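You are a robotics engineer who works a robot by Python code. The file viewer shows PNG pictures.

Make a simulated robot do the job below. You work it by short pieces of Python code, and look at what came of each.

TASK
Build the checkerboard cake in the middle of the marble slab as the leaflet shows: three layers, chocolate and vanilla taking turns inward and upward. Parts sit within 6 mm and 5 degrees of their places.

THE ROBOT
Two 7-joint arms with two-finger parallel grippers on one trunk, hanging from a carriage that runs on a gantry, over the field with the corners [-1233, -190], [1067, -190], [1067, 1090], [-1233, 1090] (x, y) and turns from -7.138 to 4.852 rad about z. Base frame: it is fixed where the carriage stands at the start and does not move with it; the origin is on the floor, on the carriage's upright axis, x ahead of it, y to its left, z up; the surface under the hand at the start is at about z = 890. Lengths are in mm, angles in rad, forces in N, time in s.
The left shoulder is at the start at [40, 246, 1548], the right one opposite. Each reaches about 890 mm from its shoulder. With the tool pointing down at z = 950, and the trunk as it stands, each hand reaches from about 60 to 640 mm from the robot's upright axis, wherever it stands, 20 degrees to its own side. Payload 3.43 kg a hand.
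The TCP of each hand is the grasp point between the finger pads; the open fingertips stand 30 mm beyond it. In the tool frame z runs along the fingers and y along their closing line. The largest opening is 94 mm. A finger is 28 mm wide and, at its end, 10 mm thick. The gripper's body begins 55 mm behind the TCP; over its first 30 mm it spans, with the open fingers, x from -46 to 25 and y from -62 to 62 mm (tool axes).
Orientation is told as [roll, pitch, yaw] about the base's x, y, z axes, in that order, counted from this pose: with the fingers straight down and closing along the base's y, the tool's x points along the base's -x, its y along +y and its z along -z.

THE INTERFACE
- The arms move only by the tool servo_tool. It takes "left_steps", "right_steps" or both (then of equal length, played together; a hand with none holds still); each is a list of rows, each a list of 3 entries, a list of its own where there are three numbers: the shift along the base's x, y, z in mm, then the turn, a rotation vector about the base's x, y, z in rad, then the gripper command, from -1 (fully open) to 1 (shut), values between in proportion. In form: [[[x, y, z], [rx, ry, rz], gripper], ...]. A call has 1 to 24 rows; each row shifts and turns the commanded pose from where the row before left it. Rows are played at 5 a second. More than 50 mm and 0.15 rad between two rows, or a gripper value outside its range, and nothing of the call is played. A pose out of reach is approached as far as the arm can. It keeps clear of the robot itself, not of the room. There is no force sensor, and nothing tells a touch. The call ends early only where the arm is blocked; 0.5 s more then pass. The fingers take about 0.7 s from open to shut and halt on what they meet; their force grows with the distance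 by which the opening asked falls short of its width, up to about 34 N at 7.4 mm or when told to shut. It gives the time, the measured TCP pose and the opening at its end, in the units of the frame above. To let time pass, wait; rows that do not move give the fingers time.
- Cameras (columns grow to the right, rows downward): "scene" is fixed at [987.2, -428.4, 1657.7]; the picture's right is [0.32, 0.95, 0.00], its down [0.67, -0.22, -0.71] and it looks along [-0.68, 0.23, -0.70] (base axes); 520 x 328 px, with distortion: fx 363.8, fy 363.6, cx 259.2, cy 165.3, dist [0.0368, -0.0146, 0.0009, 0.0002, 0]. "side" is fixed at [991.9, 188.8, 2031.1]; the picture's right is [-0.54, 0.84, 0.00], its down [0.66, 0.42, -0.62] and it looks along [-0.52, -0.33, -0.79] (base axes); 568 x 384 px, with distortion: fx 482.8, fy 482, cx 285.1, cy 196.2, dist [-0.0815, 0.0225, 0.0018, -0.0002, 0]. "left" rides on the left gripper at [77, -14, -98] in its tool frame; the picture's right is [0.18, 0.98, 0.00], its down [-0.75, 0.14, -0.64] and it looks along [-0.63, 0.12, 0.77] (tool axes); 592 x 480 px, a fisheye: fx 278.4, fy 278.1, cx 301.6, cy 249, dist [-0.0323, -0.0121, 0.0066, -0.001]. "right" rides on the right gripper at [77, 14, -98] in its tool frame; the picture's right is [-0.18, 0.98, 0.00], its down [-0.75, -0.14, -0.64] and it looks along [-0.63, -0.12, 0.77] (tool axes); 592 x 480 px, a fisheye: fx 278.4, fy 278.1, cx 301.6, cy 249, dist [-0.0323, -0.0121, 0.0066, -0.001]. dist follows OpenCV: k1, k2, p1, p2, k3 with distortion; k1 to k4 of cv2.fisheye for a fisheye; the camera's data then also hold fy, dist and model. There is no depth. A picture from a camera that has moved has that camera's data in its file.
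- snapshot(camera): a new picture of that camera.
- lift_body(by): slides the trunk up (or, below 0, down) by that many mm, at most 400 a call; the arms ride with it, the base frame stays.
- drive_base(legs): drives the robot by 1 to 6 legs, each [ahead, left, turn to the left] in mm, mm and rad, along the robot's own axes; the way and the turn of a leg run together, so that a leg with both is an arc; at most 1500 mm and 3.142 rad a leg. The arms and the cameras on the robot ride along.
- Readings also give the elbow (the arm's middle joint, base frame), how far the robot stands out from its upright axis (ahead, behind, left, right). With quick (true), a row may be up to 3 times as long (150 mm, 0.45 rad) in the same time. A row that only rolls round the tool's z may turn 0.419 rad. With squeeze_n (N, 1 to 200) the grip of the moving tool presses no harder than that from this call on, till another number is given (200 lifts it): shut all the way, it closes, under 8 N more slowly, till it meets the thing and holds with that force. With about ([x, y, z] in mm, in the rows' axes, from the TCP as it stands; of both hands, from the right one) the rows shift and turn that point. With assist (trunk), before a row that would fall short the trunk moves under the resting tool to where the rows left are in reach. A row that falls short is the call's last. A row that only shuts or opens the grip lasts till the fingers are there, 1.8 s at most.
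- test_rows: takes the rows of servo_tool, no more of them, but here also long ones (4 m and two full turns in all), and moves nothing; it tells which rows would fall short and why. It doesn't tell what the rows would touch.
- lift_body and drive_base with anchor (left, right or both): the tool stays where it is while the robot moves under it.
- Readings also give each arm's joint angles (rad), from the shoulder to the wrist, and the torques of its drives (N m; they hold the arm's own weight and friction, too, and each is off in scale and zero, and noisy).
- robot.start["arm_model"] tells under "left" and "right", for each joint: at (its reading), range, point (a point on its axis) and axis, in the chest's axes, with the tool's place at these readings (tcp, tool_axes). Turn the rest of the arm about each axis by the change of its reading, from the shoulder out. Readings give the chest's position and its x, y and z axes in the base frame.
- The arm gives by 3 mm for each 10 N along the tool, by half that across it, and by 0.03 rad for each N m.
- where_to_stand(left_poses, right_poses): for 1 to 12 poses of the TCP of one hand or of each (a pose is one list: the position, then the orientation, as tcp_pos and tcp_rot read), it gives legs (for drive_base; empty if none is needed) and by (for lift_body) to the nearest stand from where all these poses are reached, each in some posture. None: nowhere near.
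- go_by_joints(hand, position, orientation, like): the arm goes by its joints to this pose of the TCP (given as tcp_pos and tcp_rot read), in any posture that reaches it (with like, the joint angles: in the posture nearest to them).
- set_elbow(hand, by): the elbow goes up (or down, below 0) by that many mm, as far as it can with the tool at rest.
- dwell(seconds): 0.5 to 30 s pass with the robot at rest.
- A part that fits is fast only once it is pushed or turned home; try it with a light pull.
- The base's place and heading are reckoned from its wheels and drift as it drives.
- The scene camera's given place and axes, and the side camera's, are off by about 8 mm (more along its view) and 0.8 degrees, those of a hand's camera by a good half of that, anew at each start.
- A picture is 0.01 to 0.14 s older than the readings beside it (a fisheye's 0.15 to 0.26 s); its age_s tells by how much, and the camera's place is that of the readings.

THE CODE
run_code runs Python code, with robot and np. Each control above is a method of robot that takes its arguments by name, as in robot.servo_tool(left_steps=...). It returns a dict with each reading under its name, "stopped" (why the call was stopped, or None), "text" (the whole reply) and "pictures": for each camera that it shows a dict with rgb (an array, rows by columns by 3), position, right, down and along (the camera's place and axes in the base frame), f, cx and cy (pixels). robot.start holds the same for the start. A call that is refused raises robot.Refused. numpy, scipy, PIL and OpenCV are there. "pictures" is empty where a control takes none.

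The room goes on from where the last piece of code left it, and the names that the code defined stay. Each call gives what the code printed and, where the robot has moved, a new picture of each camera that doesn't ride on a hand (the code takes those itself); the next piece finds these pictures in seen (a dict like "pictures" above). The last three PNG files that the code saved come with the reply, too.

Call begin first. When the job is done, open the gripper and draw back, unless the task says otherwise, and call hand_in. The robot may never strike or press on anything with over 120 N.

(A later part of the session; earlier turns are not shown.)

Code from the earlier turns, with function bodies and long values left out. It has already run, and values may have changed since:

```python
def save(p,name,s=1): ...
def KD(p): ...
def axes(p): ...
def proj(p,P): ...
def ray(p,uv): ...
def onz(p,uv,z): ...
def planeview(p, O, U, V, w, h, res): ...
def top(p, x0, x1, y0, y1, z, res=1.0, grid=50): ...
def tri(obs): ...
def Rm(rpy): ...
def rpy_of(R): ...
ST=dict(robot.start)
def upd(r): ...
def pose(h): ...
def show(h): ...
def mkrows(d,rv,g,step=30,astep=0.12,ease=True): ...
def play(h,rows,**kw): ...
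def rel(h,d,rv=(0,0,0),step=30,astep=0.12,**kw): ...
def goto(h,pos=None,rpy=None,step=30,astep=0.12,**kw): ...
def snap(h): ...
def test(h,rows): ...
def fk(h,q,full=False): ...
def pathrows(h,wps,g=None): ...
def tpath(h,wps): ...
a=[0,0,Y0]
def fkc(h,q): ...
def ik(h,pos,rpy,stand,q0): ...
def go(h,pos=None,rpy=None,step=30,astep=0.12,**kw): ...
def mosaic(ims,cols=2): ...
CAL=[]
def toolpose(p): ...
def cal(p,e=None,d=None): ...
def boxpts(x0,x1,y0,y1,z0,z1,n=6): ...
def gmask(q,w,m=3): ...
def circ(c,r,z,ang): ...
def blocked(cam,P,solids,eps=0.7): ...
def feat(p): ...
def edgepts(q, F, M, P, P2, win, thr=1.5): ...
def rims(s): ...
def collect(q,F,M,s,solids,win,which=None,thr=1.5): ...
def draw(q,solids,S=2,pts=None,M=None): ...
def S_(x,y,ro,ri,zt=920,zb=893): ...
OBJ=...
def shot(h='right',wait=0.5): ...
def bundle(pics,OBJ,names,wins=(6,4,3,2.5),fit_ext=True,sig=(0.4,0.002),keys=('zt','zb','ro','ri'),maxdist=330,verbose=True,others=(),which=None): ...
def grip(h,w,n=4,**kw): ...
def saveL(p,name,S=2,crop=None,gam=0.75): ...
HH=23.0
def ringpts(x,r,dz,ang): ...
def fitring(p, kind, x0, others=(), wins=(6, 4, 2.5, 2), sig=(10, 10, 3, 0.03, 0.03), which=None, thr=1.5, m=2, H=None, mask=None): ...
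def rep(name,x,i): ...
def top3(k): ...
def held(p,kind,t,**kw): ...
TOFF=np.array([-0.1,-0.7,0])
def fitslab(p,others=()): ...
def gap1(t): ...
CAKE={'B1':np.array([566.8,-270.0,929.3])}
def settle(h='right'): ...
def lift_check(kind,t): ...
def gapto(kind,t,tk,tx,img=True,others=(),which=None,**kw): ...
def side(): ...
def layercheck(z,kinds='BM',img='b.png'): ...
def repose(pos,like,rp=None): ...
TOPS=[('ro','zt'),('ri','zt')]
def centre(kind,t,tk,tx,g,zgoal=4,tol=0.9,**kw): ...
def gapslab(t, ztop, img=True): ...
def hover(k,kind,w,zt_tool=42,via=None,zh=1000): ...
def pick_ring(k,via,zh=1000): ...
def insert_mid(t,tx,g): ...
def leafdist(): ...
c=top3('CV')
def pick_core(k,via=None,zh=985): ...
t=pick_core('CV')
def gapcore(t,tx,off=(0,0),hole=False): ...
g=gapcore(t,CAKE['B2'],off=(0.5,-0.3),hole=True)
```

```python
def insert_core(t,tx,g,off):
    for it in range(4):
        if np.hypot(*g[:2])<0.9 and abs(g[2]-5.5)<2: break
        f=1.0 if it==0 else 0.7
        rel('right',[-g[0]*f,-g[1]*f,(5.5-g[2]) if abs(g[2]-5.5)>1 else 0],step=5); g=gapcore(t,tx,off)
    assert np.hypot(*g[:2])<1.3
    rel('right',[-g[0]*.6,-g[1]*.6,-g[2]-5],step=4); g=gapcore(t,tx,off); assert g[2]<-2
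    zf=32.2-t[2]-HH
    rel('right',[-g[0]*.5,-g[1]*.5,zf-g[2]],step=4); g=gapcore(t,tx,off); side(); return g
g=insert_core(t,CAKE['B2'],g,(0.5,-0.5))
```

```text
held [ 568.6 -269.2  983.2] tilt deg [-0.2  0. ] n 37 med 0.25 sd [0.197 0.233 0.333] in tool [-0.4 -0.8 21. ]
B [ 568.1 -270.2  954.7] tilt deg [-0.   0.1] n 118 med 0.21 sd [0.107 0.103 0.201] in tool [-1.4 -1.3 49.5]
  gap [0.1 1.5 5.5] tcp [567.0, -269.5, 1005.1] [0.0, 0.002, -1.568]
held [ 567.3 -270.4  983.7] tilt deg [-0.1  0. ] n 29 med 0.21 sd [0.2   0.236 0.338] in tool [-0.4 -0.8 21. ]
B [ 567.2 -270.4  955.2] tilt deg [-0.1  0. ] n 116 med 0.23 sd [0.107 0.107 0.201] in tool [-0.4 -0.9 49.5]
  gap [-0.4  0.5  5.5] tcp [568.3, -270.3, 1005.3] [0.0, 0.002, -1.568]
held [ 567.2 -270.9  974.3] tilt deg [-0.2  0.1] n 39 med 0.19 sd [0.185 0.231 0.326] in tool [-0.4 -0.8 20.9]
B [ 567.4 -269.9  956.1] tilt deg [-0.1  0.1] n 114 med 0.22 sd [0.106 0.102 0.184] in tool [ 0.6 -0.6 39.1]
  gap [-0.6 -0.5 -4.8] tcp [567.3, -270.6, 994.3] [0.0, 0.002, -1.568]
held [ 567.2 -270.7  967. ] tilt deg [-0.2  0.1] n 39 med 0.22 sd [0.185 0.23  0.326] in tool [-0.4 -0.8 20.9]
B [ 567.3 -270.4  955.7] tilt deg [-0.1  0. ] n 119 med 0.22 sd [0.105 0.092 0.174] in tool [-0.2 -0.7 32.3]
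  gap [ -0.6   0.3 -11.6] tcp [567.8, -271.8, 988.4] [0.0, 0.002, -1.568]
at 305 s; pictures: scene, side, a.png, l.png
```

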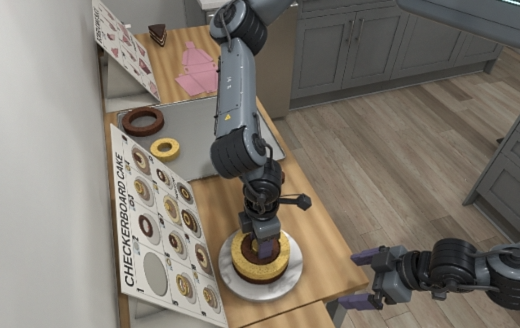

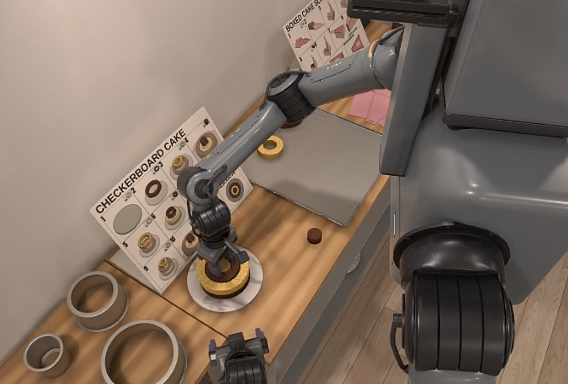

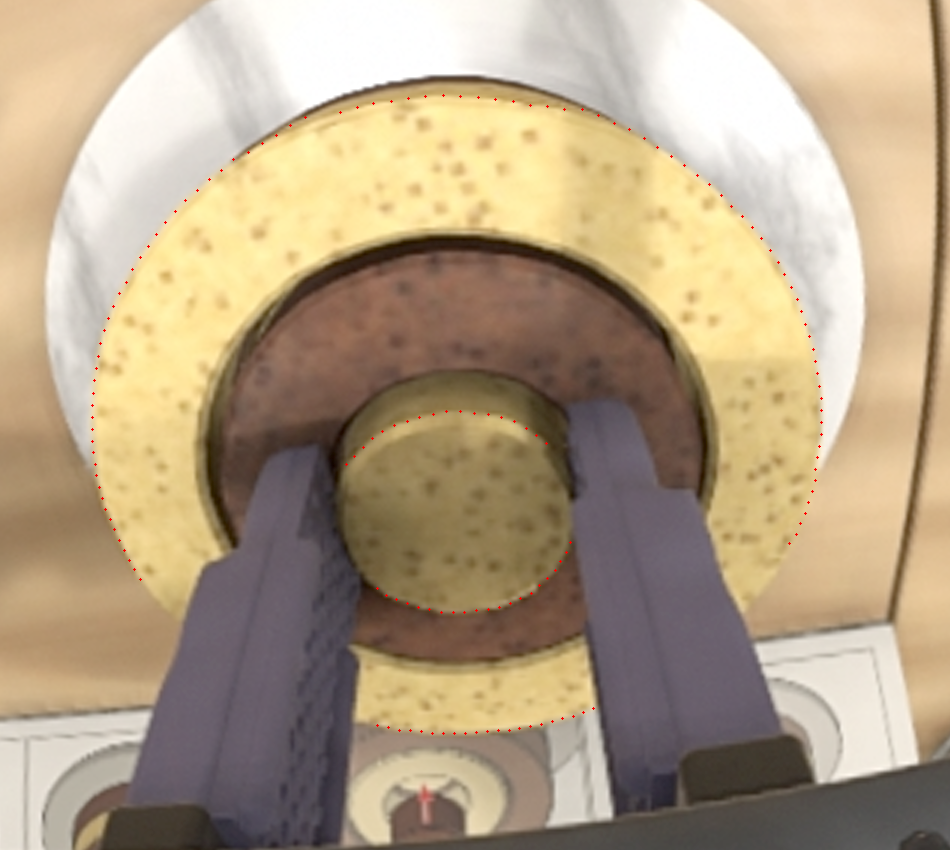

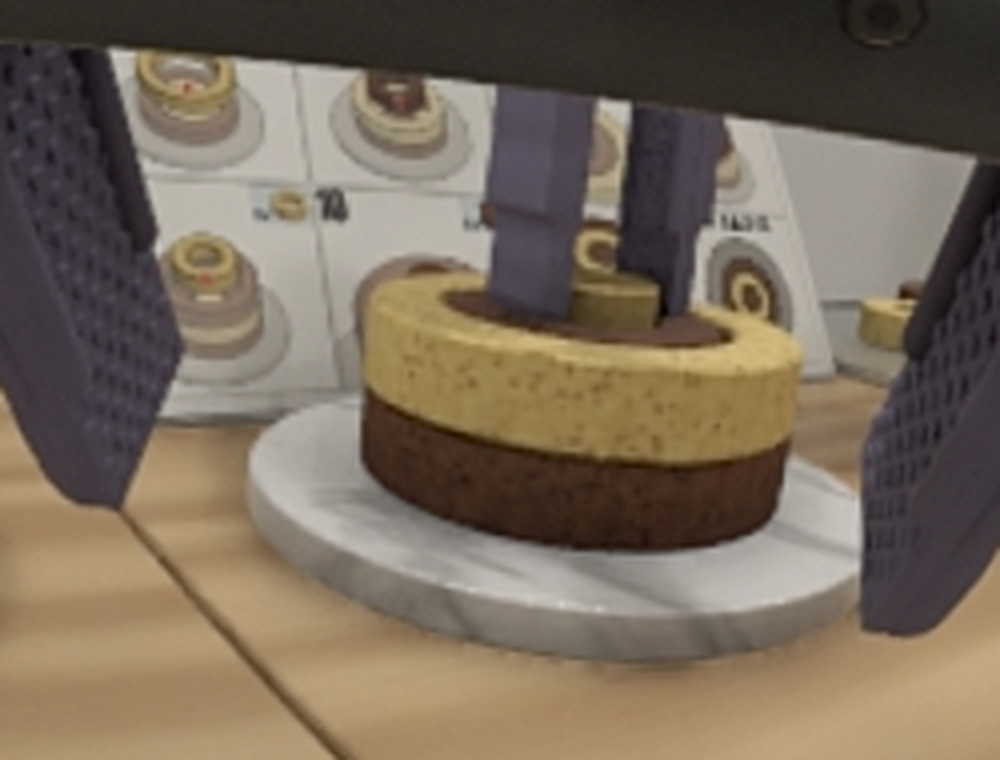

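```python
print(grip('right',47,5)); rel('right',[0,0,30],step=10); print(grip('right',52,2,squeeze_n=200)); go('right',[567,-297,1030],a)
o=layercheck(955.3,'BC'); side()
c=top3('BC2')
print(tpath('right',[[400,-270,1030]+a,[100,-330,1000]+a,[c[0],c[1],1000]+a,[c[0],c[1],926]+a]))
```

```text
47.0
52.0
B [ 568.8 -270.4  953.9] tilt deg [0.  0.1] n 246 med 0.12 sd [0.126 0.099 0.184] in tool [25.8  1.2 72.7]
C [ 567.4 -270.3  956. ] tilt deg [-0.1  0. ] n 37 med 0.44 sd [0.242 0.401 1.084] in tool [25.9 -0.2 70.6]
{'B': [0.4, -0.7, 51.8], 'C': [-1.0, -0.6, 53.9]}
right hand would fall short: row 4 (row 4: joint 3 at its end (1 is at the shoulder); short by 62.0 mm and 0.0 rad; the last pose is in reach with the trunk moved by -200.0 mm; with assist the robot looks for a place from which the rows are in reach)
at 310 s; pictures: scene, side, b.png, l.png
```

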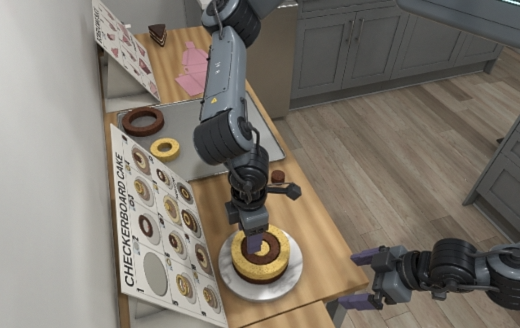

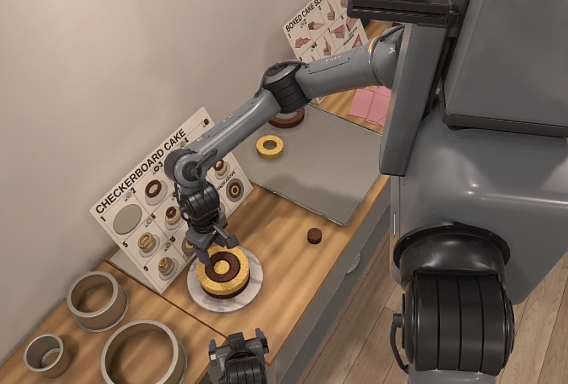

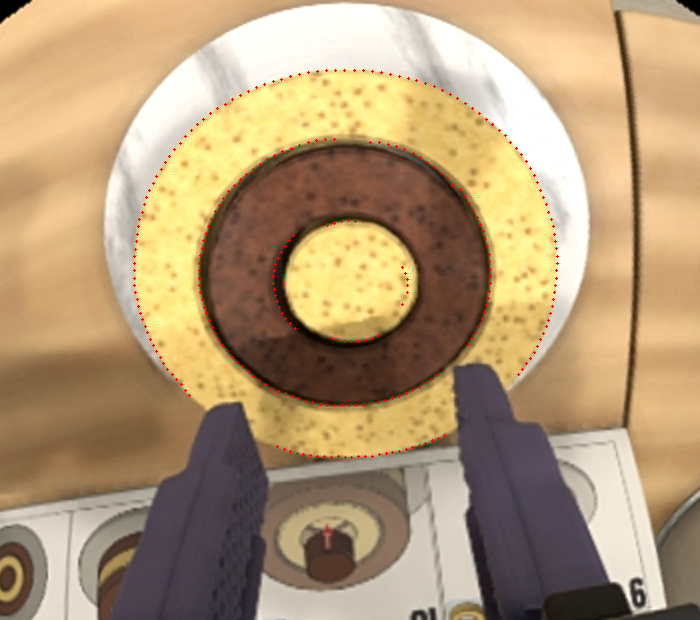

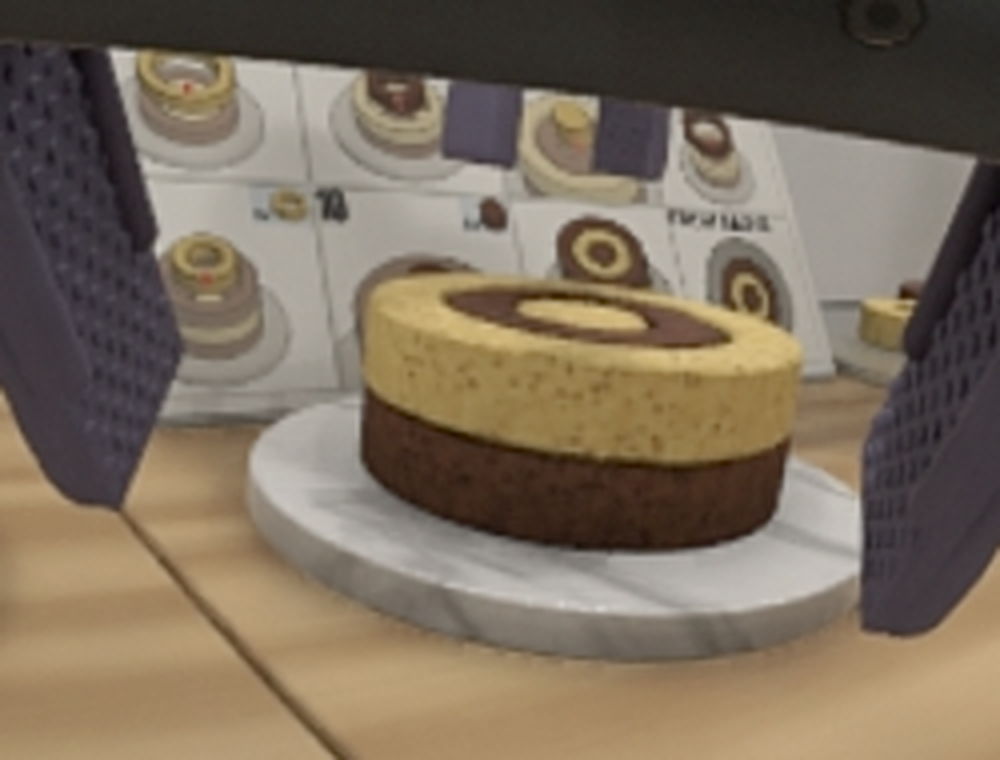

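```python
print(tri([(cal(CAL[1]),(76,219)),(cal(CAL[4]),(172,197)),(cal(CAL[0]),(120,185))]))
go('right',[400,-270,1030],a); go('right',[120,-270,1010],a); show('right')
r=upd(robot.drive_base(legs=[[70,-80,0]],anchor='left')); print(ST['robot x, y, heading']); show('left'); show('right')
stand=(*ST['chest position'],ST['robot x, y, heading'][2])
print(tpath('right',[[0,-420,1000]+a,[c[0],c[1],1000]+a,[c[0],c[1],926]+a]))
p=shot()
for k in ('MV2','BC2'):
    x,i=fitring(p,k[0],top3(k),wins=(10,6,4,2.5),sig=(10,10,1,0.003,0.003)); print(k,(x[:3]-top3(k)).round(1),i['n'],i['med'])
print(fk('right',ST['right_joint angles'],True)[2].round())
save(draw(cal(p),[OBJ['MV2'],OBJ['BC2']],1.5),'a.png')
```

```text
(array([-159.6, -395.4,  898.3]), [array([0.4, 0.8]), array([-0.1,  0. ]), array([-0.2, -0.7])])
right [118.8, -269.0, 1009.4] [0.001, -0.001, -1.565] w 52.0 q [0.496, 1.457, -1.367, 1.731, -0.719, -0.222, 2.138] elb [-9.1, -129.4, 1489.7] t 314.6
[444.6, 76.8, -1.16]
left [721.3, -113.5, 988.9] [0.007, -0.721, -2.329] w 93.8 q [-0.421, 0.539, -0.147, 1.834, -0.887, -0.361, 0.08] elb [807.7, 292.0, 1269.2] t 317.5
right [73.7, -363.7, 1008.5] [-0.001, 0.0, -1.57] w 52.0 q [0.496, 1.456, -1.367, 1.733, -0.719, -0.223, 2.14] elb [-56.7, -223.4, 1488.8] t 317.5
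every row is in reach
MV2 [ 0.5  0.6 -0.3] 114 0.1
BC2 [ 0.5  0.4 -0.1] 124 0.14
[[ 302.  -29. 1545.]
 [ 235.  -58. 1545.]
 [ 144. -103. 1535.]
 [ -56. -225. 1487.]
 [  59. -373. 1273.]
 [  74. -364. 1197.]
 [  74. -364. 1142.]]
at 318 s; pictures: scene, side, a.png
```

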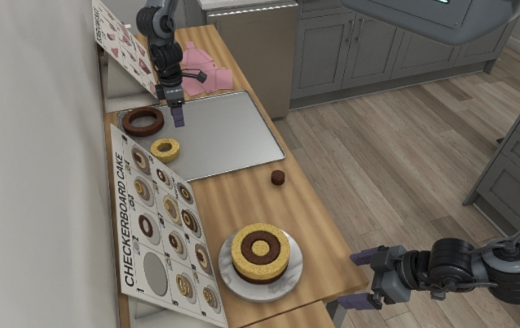

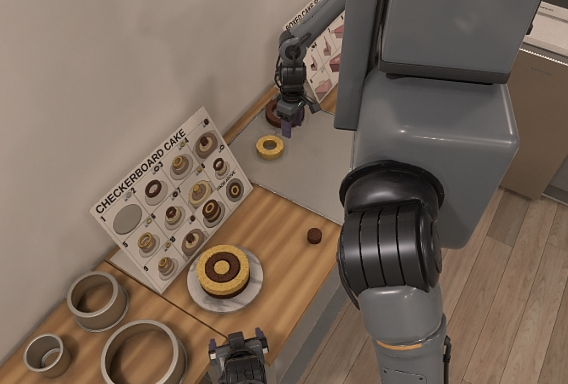

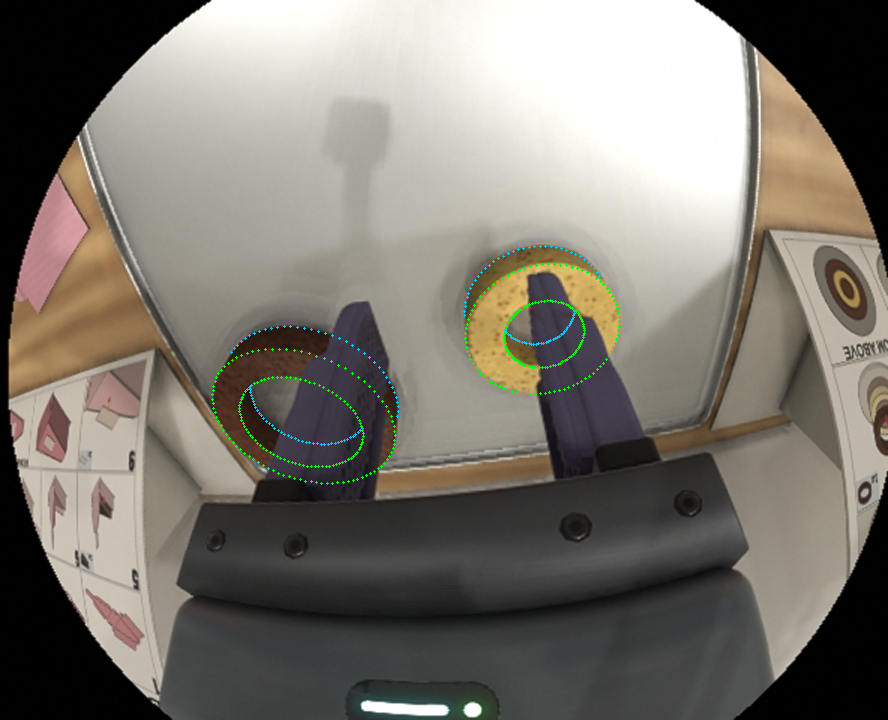

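```python
go('right',[-10,-430,1000],a,step=20); print(fk('right',ST['right_joint angles'],True)[2][3:].round())
go('right',[-52,-466,1000],a,step=15); print(fk('right',ST['right_joint angles'],True)[2][3:].round()); show('right')
P=fk('right',ST['right_joint angles'],True)[2]; assert P[4][0]>-90
d=hover('BC2','B',52); print(fk('right',ST['right_joint angles'],True)[2][3:].round())
```

```text
[[ -46. -235. 1472.]
 [ -10. -430. 1268.]
 [ -10. -430. 1190.]
 [ -10. -431. 1135.]]
[[ -29. -250. 1450.]
 [ -43. -466. 1265.]
 [ -52. -467. 1187.]
 [ -52. -467. 1132.]]
right [-52.3, -467.4, 998.8] [0.001, 0.0, -1.567] w 52.0 q [0.579, 1.304, -1.314, 1.068, -0.831, 0.117, 1.754] elb [-28.7, -250.8, 1454.0] t 321.1
BC2 [ -53.5 -466.7  917.8] tilt deg [-0.   0.1] n 206 med 0.14 sd [0.09  0.079 0.166] in tool [-1.  -2.2 41.1]
BC2 [ -51.5 -468.5  918.5] tilt deg [-0.   0.1] n 206 med 0.14 sd [0.088 0.08  0.162] in tool [-0.3 -1.1 40.2]
right [-52.2, -466.5, 957.9] [0.002, -0.001, -1.568] w 52.0 q [0.557, 1.185, -1.33, 0.899, -0.785, 0.148, 1.705] elb [-11.7, -256.1, 1416.3] t 324.8
[[  -8. -259. 1417.]
 [ -40. -466. 1224.]
 [ -51. -468. 1147.]
 [ -51. -468. 1092.]]
at 325 s; pictures: scene, side, a.png
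```

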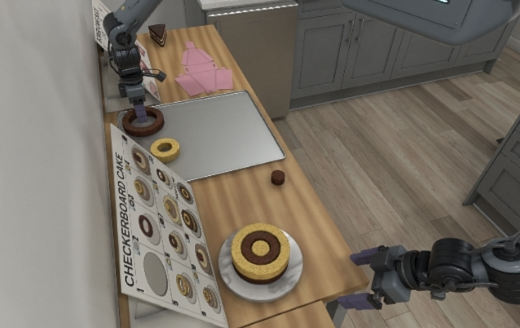

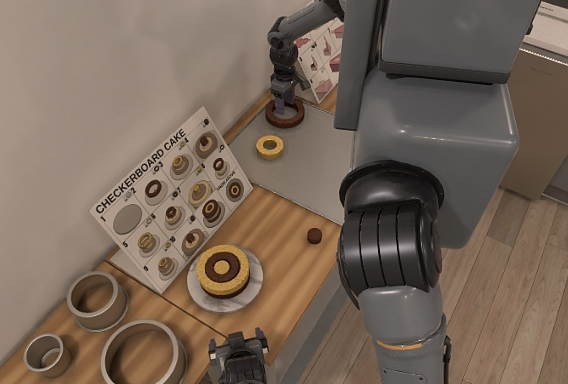

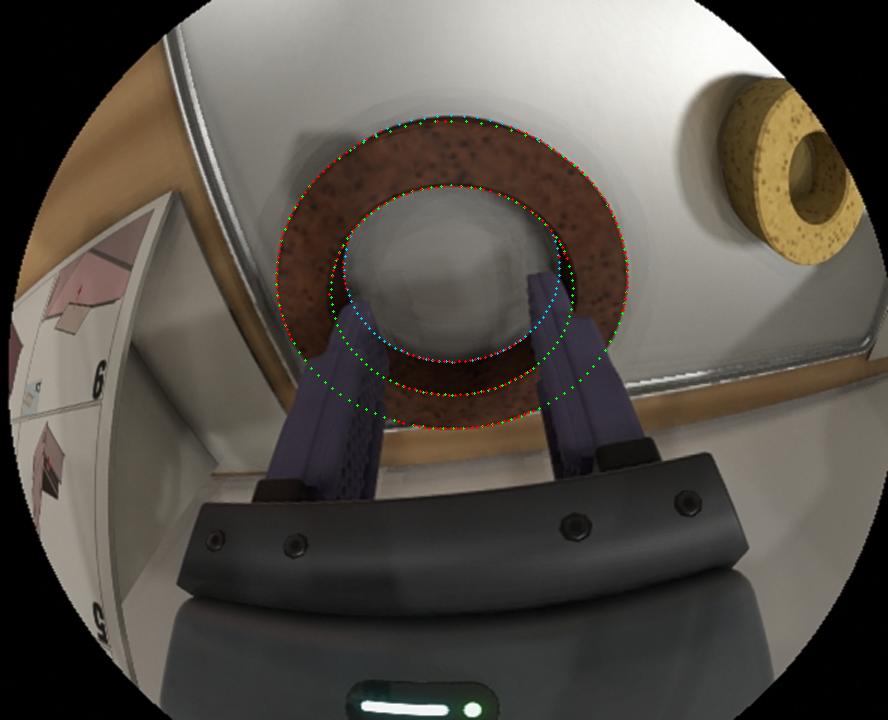

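```python
k='BC2'; kind='B'
rel('right',[d[0],d[1],d[2]+12.3],step=9); p=shot(); x,i=fitring(p,kind,top3(k)); rep(k,x,i)
t=i['q']['R'].T@(x[:3]-i['q']['o']); assert np.hypot(*t[:2])<3 and 9.5<t[2]<14.5
print(grip('right',62),grip('right',69.5,5))
p=shot(); x,i=fitring(p,kind,top3(k)); rep(k,x,i); t=i['q']['R'].T@(x[:3]-i['q']['o'])
t=lift_check(kind,t); show('right'); save(snap('right'),'a.png',1.5)
print(tpath('right',[[-48,-460,1000]+a,[100,-300,1030]+a,[400,-265,1040]+a,[567,-270,1040]+a,[567,-270,988]+a]))
```

```text
BC2 [ -52.5 -466.4  917.9] tilt deg [-0.1  0.2] n 204 med 0.17 sd [0.094 0.062 0.134] in tool [-0.5 -1.1 13.2]
61.8 67.7
BC2 [ -51.9 -466.4  917.9] tilt deg [-0.2  0.2] n 211 med 0.17 sd [0.097 0.065 0.144] in tool [-0.5 -0.6 13.3]
held [ -52.6 -466.4  932.1] tilt deg [-0.2  0.2] n 207 med 0.16 sd [0.097 0.067 0.146] in tool [-0.5 -0.6 13.2]
right [-51.3, -466.2, 945.9] [0.002, 0.001, -1.568] w 67.7 q [0.548, 1.143, -1.328, 0.836, -0.777, 0.161, 1.684] elb [1.2, -262.1, 1405.8] t 331.4
right hand would fall short: row 3, 4, 5 (row 3: joint 5, 7 at its end (1 is at the shoulder); short by 11.0 mm and 0.0 rad; another posture of the arm reaches the last pose; with assist the robot looks for a place from which the rows are in reach)
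at 331 s; pictures: scene, side, a.png
```

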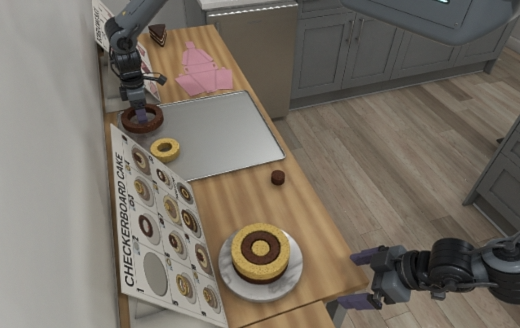

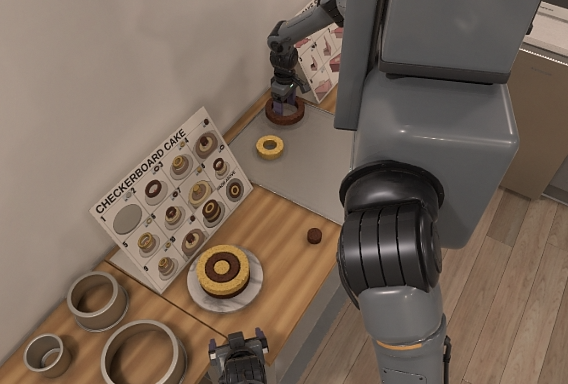

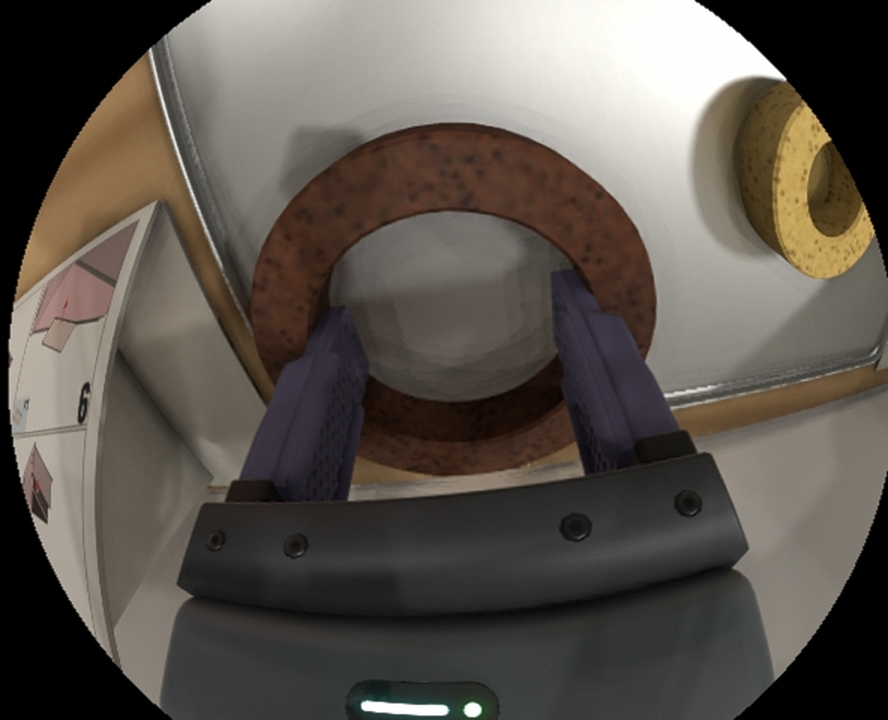

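```python
go('right',[-48,-460,1000],a,step=15); go('right',[40,-380,1010],a,step=20)
r=upd(robot.drive_base(legs=[[-70,80,0]],anchor='left')); print(ST['robot x, y, heading']); show('left'); show('right')
stand=(*ST['chest position'],ST['robot x, y, heading'][2])
p=shot(); x,i=held(p,'B',t); rep('held',x,i)
print(tpath('right',[[400,-265,1035]+a,[567,-270,1035]+a,[567,-270,988]+a]))
```

```text
[487.7, 174.0, -1.164]
left [720.9, -113.2, 988.7] [0.007, -0.719, -2.329] w 93.8 q [-0.168, 0.386, -0.305, 1.7, -0.873, -0.517, 0.108] elb [828.6, 304.2, 1229.4] t 338.6
right [85.1, -283.7, 1010.9] [0.002, 0.001, -1.568] w 67.7 q [0.403, 1.473, -1.264, 1.646, -0.717, -0.147, 2.065] elb [-14.9, -125.6, 1492.1] t 338.6
held [  84.5 -283.7  995.2] tilt deg [-0.3  0.1] n 208 med 0.16 sd [0.099 0.066 0.144] in tool [-0.5 -0.6 13.3]
every row is in reach
at 339 s; pictures: scene, side
```

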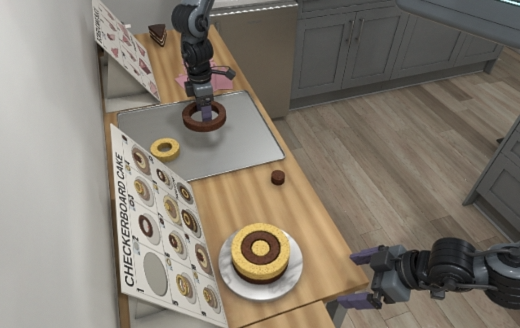

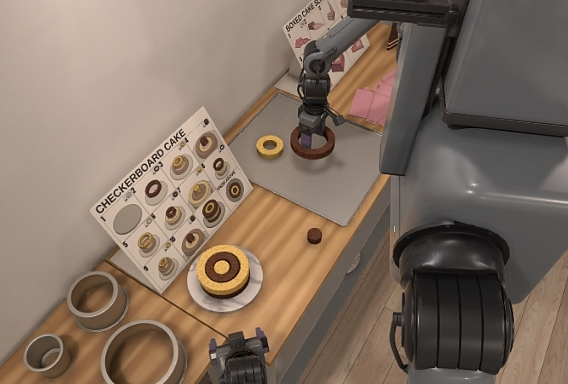

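```python
go('right',[400,-265,1035],a,step=25); go('right',[568,-270,1035],a,step=25); settle(); go('right',[568,-269.5,1005],a,step=10)
g=gapslab(t,54.9)
rel('right',[-g[0]+0.3,-g[1],3.5-g[2]],step=5); g=gapslab(t,54.9); side()
```

```text
held [ 567.  -270.1  989.7] tilt deg [-0.1  0.3] n 203 med 0.2 sd [0.104 0.072 0.15 ] in tool [-0.4 -0.6 13.4]
  gap [-0.1 -0.7  8.8] slab [ 567.3 -269.1  903. ] 121 0.06 tcp [567.6, -269.9, 1003.7] [0.0, 0.0, -1.575]
held [ 566.6 -270.3  985.9] tilt deg [0.1 0.3] n 201 med 0.19 sd [0.102 0.071 0.148] in tool [-0.4 -0.6 13.4]
  gap [ 0.1 -0.8  4.3] slab [ 566.8 -269.2  903.8] 123 0.06 tcp [567.6, -270.3, 998.8] [0.0, 0.0, -1.575]
at 348 s; pictures: scene, side, a.png, l.png
```

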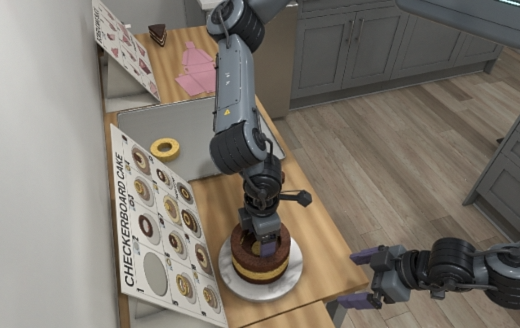

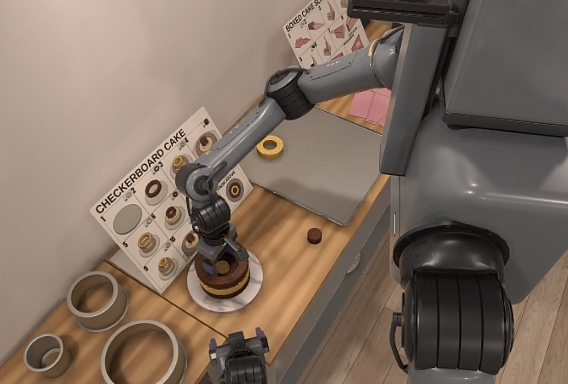

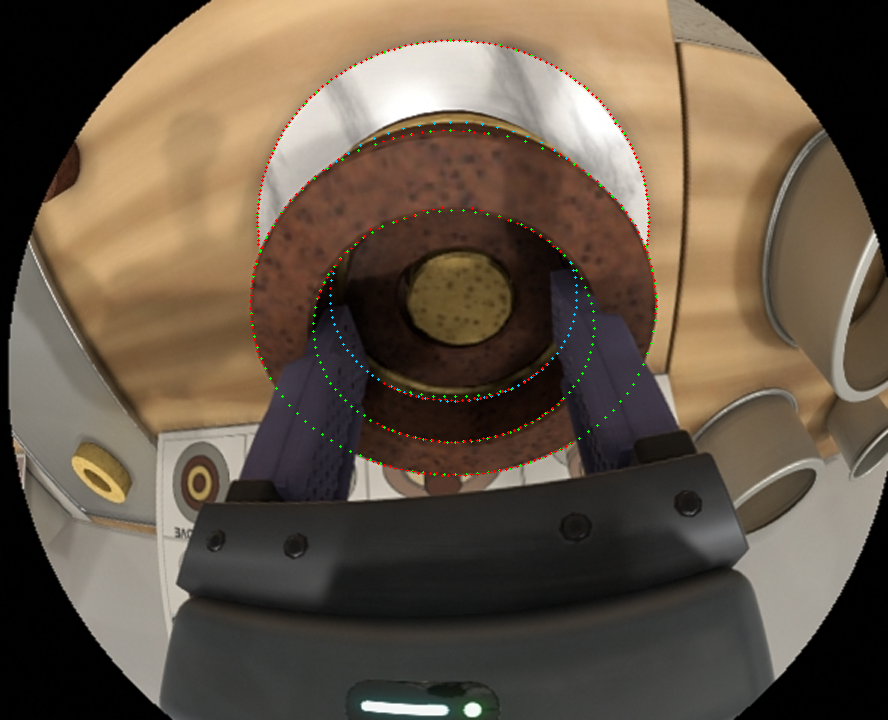

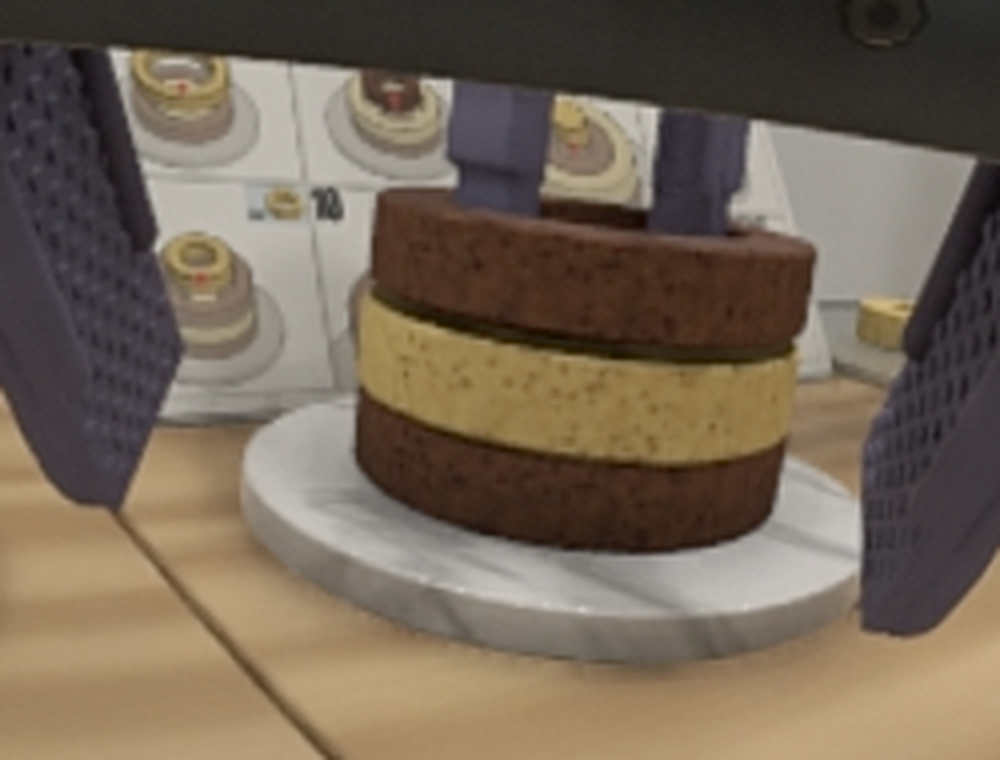

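```python
rel('right',[0.3,0.6,-2.8],step=4); g=gapslab(t,54.9)
rel('right',[(0.3-g[0])*.5,-g[1]*.5,-g[2]-0.8],step=4); g=gapslab(t,54.9); side()
```

```text
held [ 567.  -268.9  982.3] tilt deg [-0.   0.3] n 204 med 0.19 sd [0.102 0.069 0.149] in tool [-0.4 -0.6 13.4]
  gap [0.3 0.5 0.6] slab [ 566.9 -269.1  903.8] 123 0.07 tcp [567.2, -268.9, 994.6] [0.0, 0.0, -1.575]
held [ 565.9 -269.9  982.2] tilt deg [-0.1  0.2] n 202 med 0.17 sd [0.103 0.071 0.151] in tool [-0.4 -0.7 13.4]
  gap [ 0.3 -0.1 -0.2] slab [ 566.  -269.5  904.5] 124 0.06 tcp [566.7, -270.8, 995.1] [0.0, -0.002, -1.575]
at 350 s; pictures: scene, side, a.png, l.png
```

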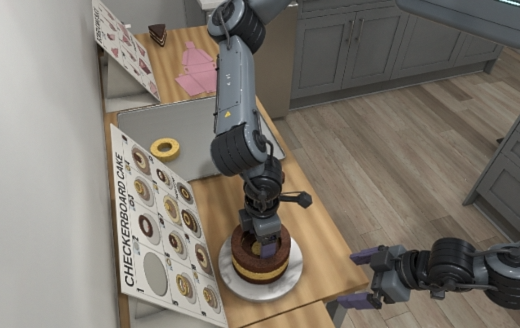

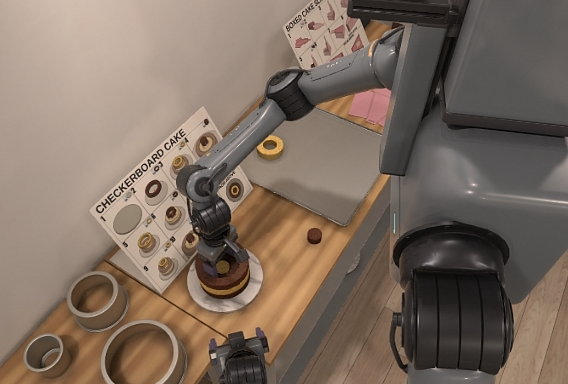

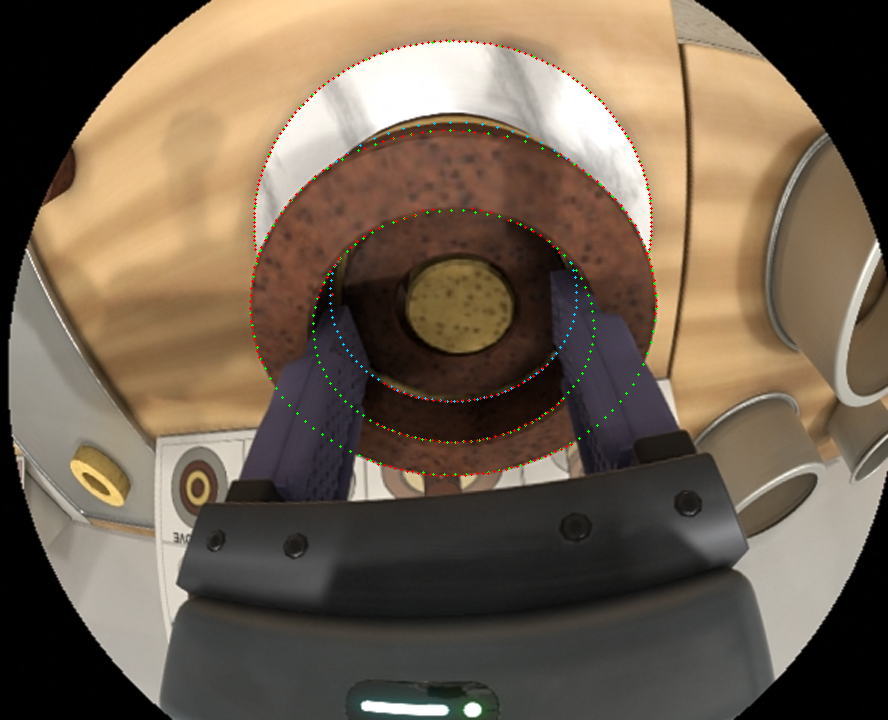

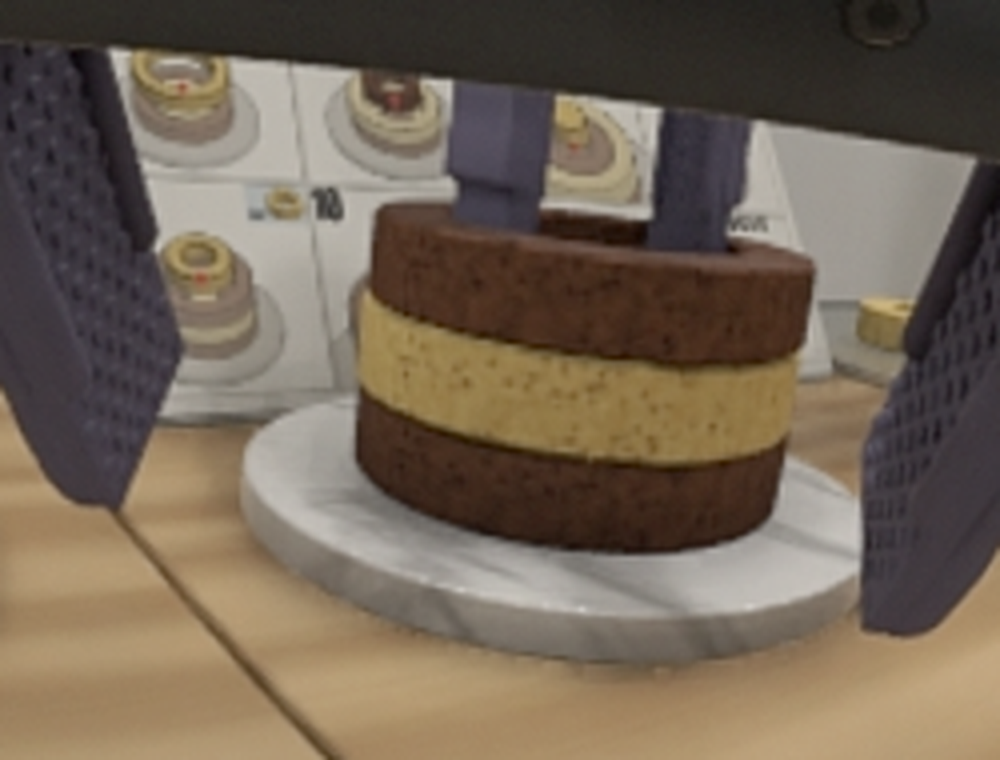

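```python
print(grip('right',52,4)); rel('right',[0,0,45],step=10); go('right',[567,-292,1052],a)
CAKE['B3']=np.array([567.2,-269.7,981.4])
o=layercheck(981.4,'B'); show('right')
c=top3('MV2')
print(tpath('right',[[400,-270,1045]+a,[120,-300,1010]+a,[c[0],c[1],1000]+a,[c[0],c[1],926]+a,[c[0],c[1],1000]+a,[120,-300,1030]+a,[400,-270,1050]+a,[567,-270,1055]+a,[567,-270,988]+a]))
```

```text
51.6
B [ 567.7 -268.5  981.4] tilt deg [0.4 0.2] n 235 med 0.17 sd [0.129 0.096 0.198] in tool [21.2  0.3 71.7]
{'B': [0.3, -0.4, 78.0]}
right [566.2, -290.0, 1053.7] [0.002, 0.001, -1.569] w 51.6 q [0.997, 0.41, -1.424, 1.401, -1.37, -0.494, 2.878] elb [286.6, -256.1, 1374.9] t 354.7
every row is in reach
at 355 s; pictures: scene, side, b.png
```

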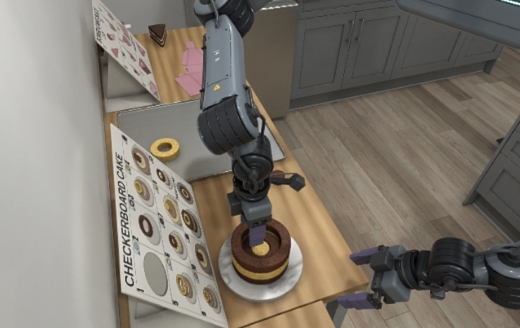

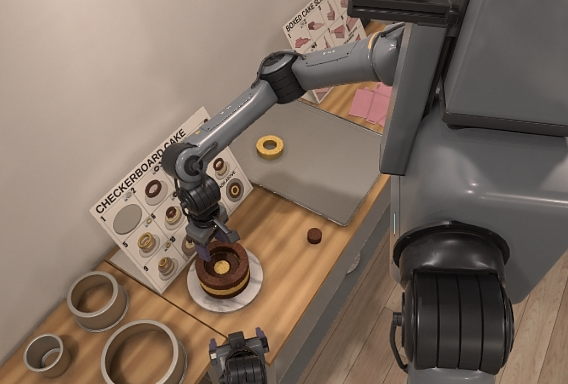

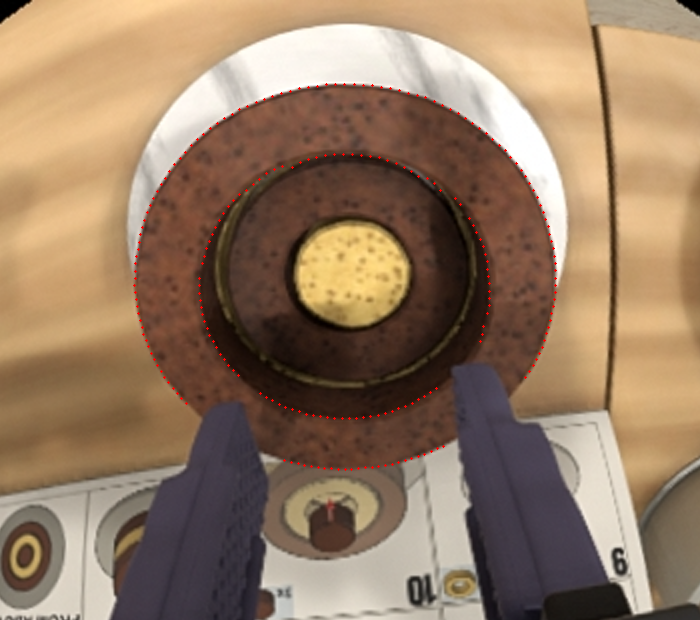

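```python
t=pick_ring('MV2',[[400,-270,1050],[120,-300,1010]]); save(snap('right'),'b.png',1.5)
print(tpath('right',[[c[0],c[1],1000]+a,[120,-300,1030]+a,[400,-270,1050]+a,[567,-270,1050]+a,[567,-270,988]+a]))
```

```text
MV2 [ 112.  -420.4  918.9] tilt deg [-0.1  0. ] n 120 med 0.16 sd [0.087 0.112 0.286] in tool [ 0.9 -1.  41.5]
MV2 [ 113.9 -420.9  918.5] tilt deg [-0.1 -0. ] n 123 med 0.17 sd [0.086 0.114 0.292] in tool [ 0.7  0.  41.6]
right [113.6, -421.2, 960.0] [-0.008, 0.005, -1.576] w 2.4 q [0.834, 1.031, -1.553, 0.944, -0.857, 0.044, 1.915] elb [84.1, -208.9, 1410.6] t 366.3
MV2 [ 113.1 -420.6  918.2] tilt deg [-0.1 -0.2] n 90 med 0.17 sd [0.101 0.101 0.25 ] in tool [ 0.6 -2.3 11.6]
12.2 17.5
MV2 [ 114.9 -421.5  918.2] tilt deg [-0.1 -0.2] n 98 med 0.18 sd [0.101 0.106 0.242] in tool [-0.3 -0.5 11.6]
held [ 115.3 -421.1  934. ] tilt deg [-0.1 -0.1] n 99 med 0.17 sd [0.105 0.106 0.245] in tool [-0.2 -0.5 11.6]
right [114.4, -421.7, 945.3] [-0.008, 0.005, -1.576] w 17.5 q [0.81, 0.99, -1.545, 0.885, -0.84, 0.056, 1.897] elb [93.6, -208.0, 1399.5] t 373.4
every row is in reach
at 373 s; pictures: scene, side, a.png, b.png
```

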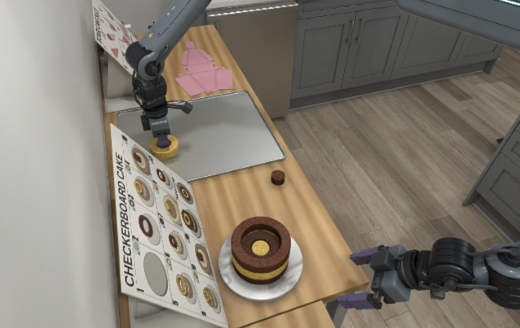

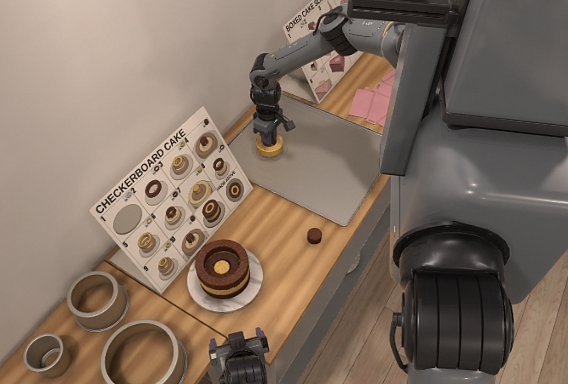

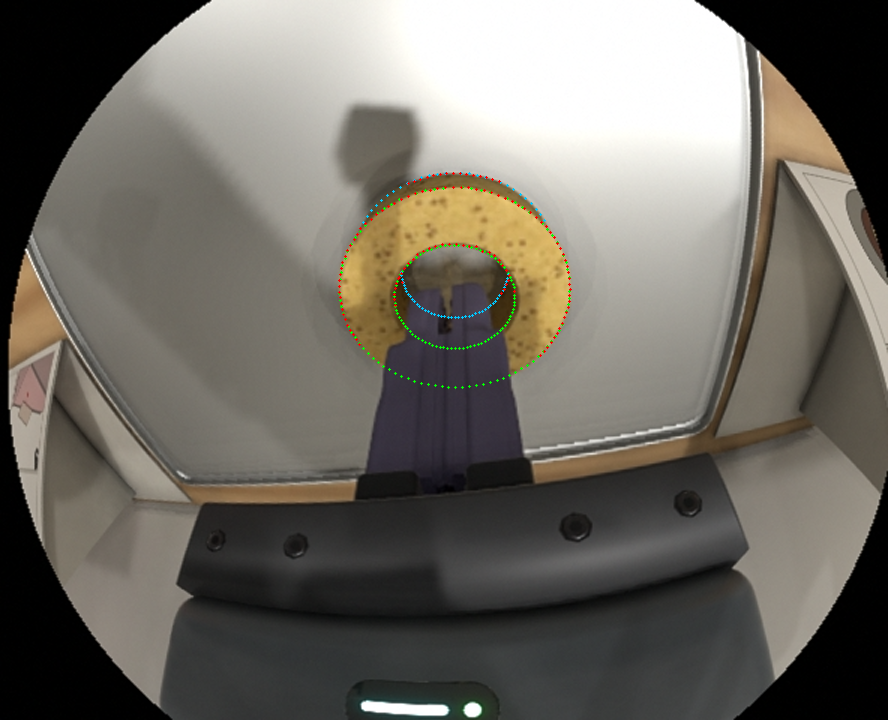

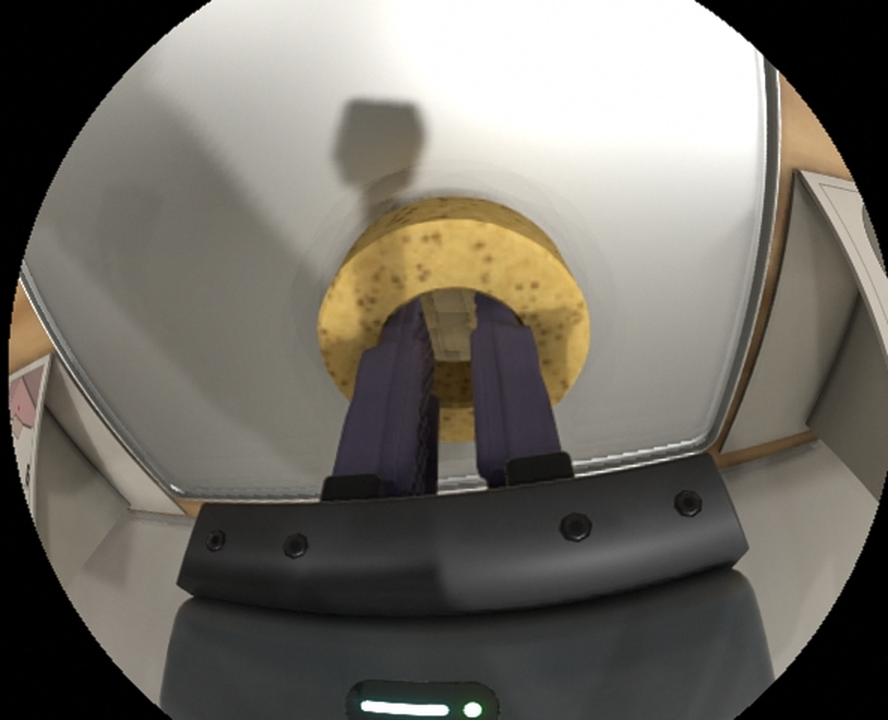

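```python
go('right',[c[0],c[1],1000],a,step=15); go('right',[120,-300,1030],a,step=22); go('right',[400,-270,1050],a,step=22); go('right',[568,-270,1050],a,step=22); settle(); go('right',[568,-270,1029],a,step=10)
g=gapto('M',t,'B',CAKE['B3'],which=TOPS)
g=centre('M',t,'B',CAKE['B3'],g,zgoal=6,which=TOPS); side(); show('right')
print(tpath('right',[[567,-270,988]+a]))
```

```text
held [ 567.7 -267.8 1016.2] tilt deg [-0.  -0.2] n 93 med 0.2 sd [0.108 0.105 0.252] in tool [-0.  -0.6 11.2]
target [ 566.7 -268.9  980.1] tilt deg [-0.  0.] n 136 med 0.22 sd [0.095 0.094 0.199] in tool [-1.1 -1.6 47.3]
  gap [ 1.   1.1 13.1] tcp [567.7, -269.4, 1028.7] [0.001, -0.002, -1.574]
held [ 568.3 -269.7 1009.7] tilt deg [-0.  -0.3] n 94 med 0.17 sd [0.108 0.104 0.243] in tool [ 0.  -0.6 11.2]
target [ 567.5 -269.   980.2] tilt deg [0. 0.] n 140 med 0.16 sd [0.09  0.087 0.176] in tool [ 0.7 -1.4 40.7]
  gap [ 0.8 -0.7  6.5] tcp [567.0, -270.1, 1022.3] [0.001, -0.002, -1.574]
held [ 568.2 -269.7 1009.7] tilt deg [ 0.  -0.2] n 94 med 0.16 sd [0.108 0.104 0.244] in tool [ 0.  -0.6 11.2]
target [ 567.5 -269.1  980.2] tilt deg [0. 0.] n 136 med 0.18 sd [0.092 0.09  0.179] in tool [ 0.7 -1.3 40.7]
  gap [ 0.7 -0.7  6.5] tcp [567.0, -270.1, 1022.3] [0.001, -0.002, -1.574]
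held [ 565.5 -268.4 1009.5] tilt deg [-0.1 -0.2] n 92 med 0.17 sd [0.107 0.104 0.245] in tool [ 0.  -0.6 11.1]
target [ 566.1 -268.4  981.1] tilt deg [-0.   0.1] n 136 med 0.17 sd [0.091 0.086 0.176] in tool [ 0.1  0.1 39.5]
  gap [-0.7 -0.   5.4] tcp [566.6, -271.2, 1020.3] [-0.001, 0.001, -1.572]
right [566.6, -271.2, 1020.3] [-0.001, 0.001, -1.572] w 17.4 q [0.981, 0.396, -1.522, 1.395, -1.269, -0.497, 2.89] elb [291.5, -247.7, 1366.3] t 387.0
every row is in reach
at 387 s; pictures: scene, side, a.png, l.png
```

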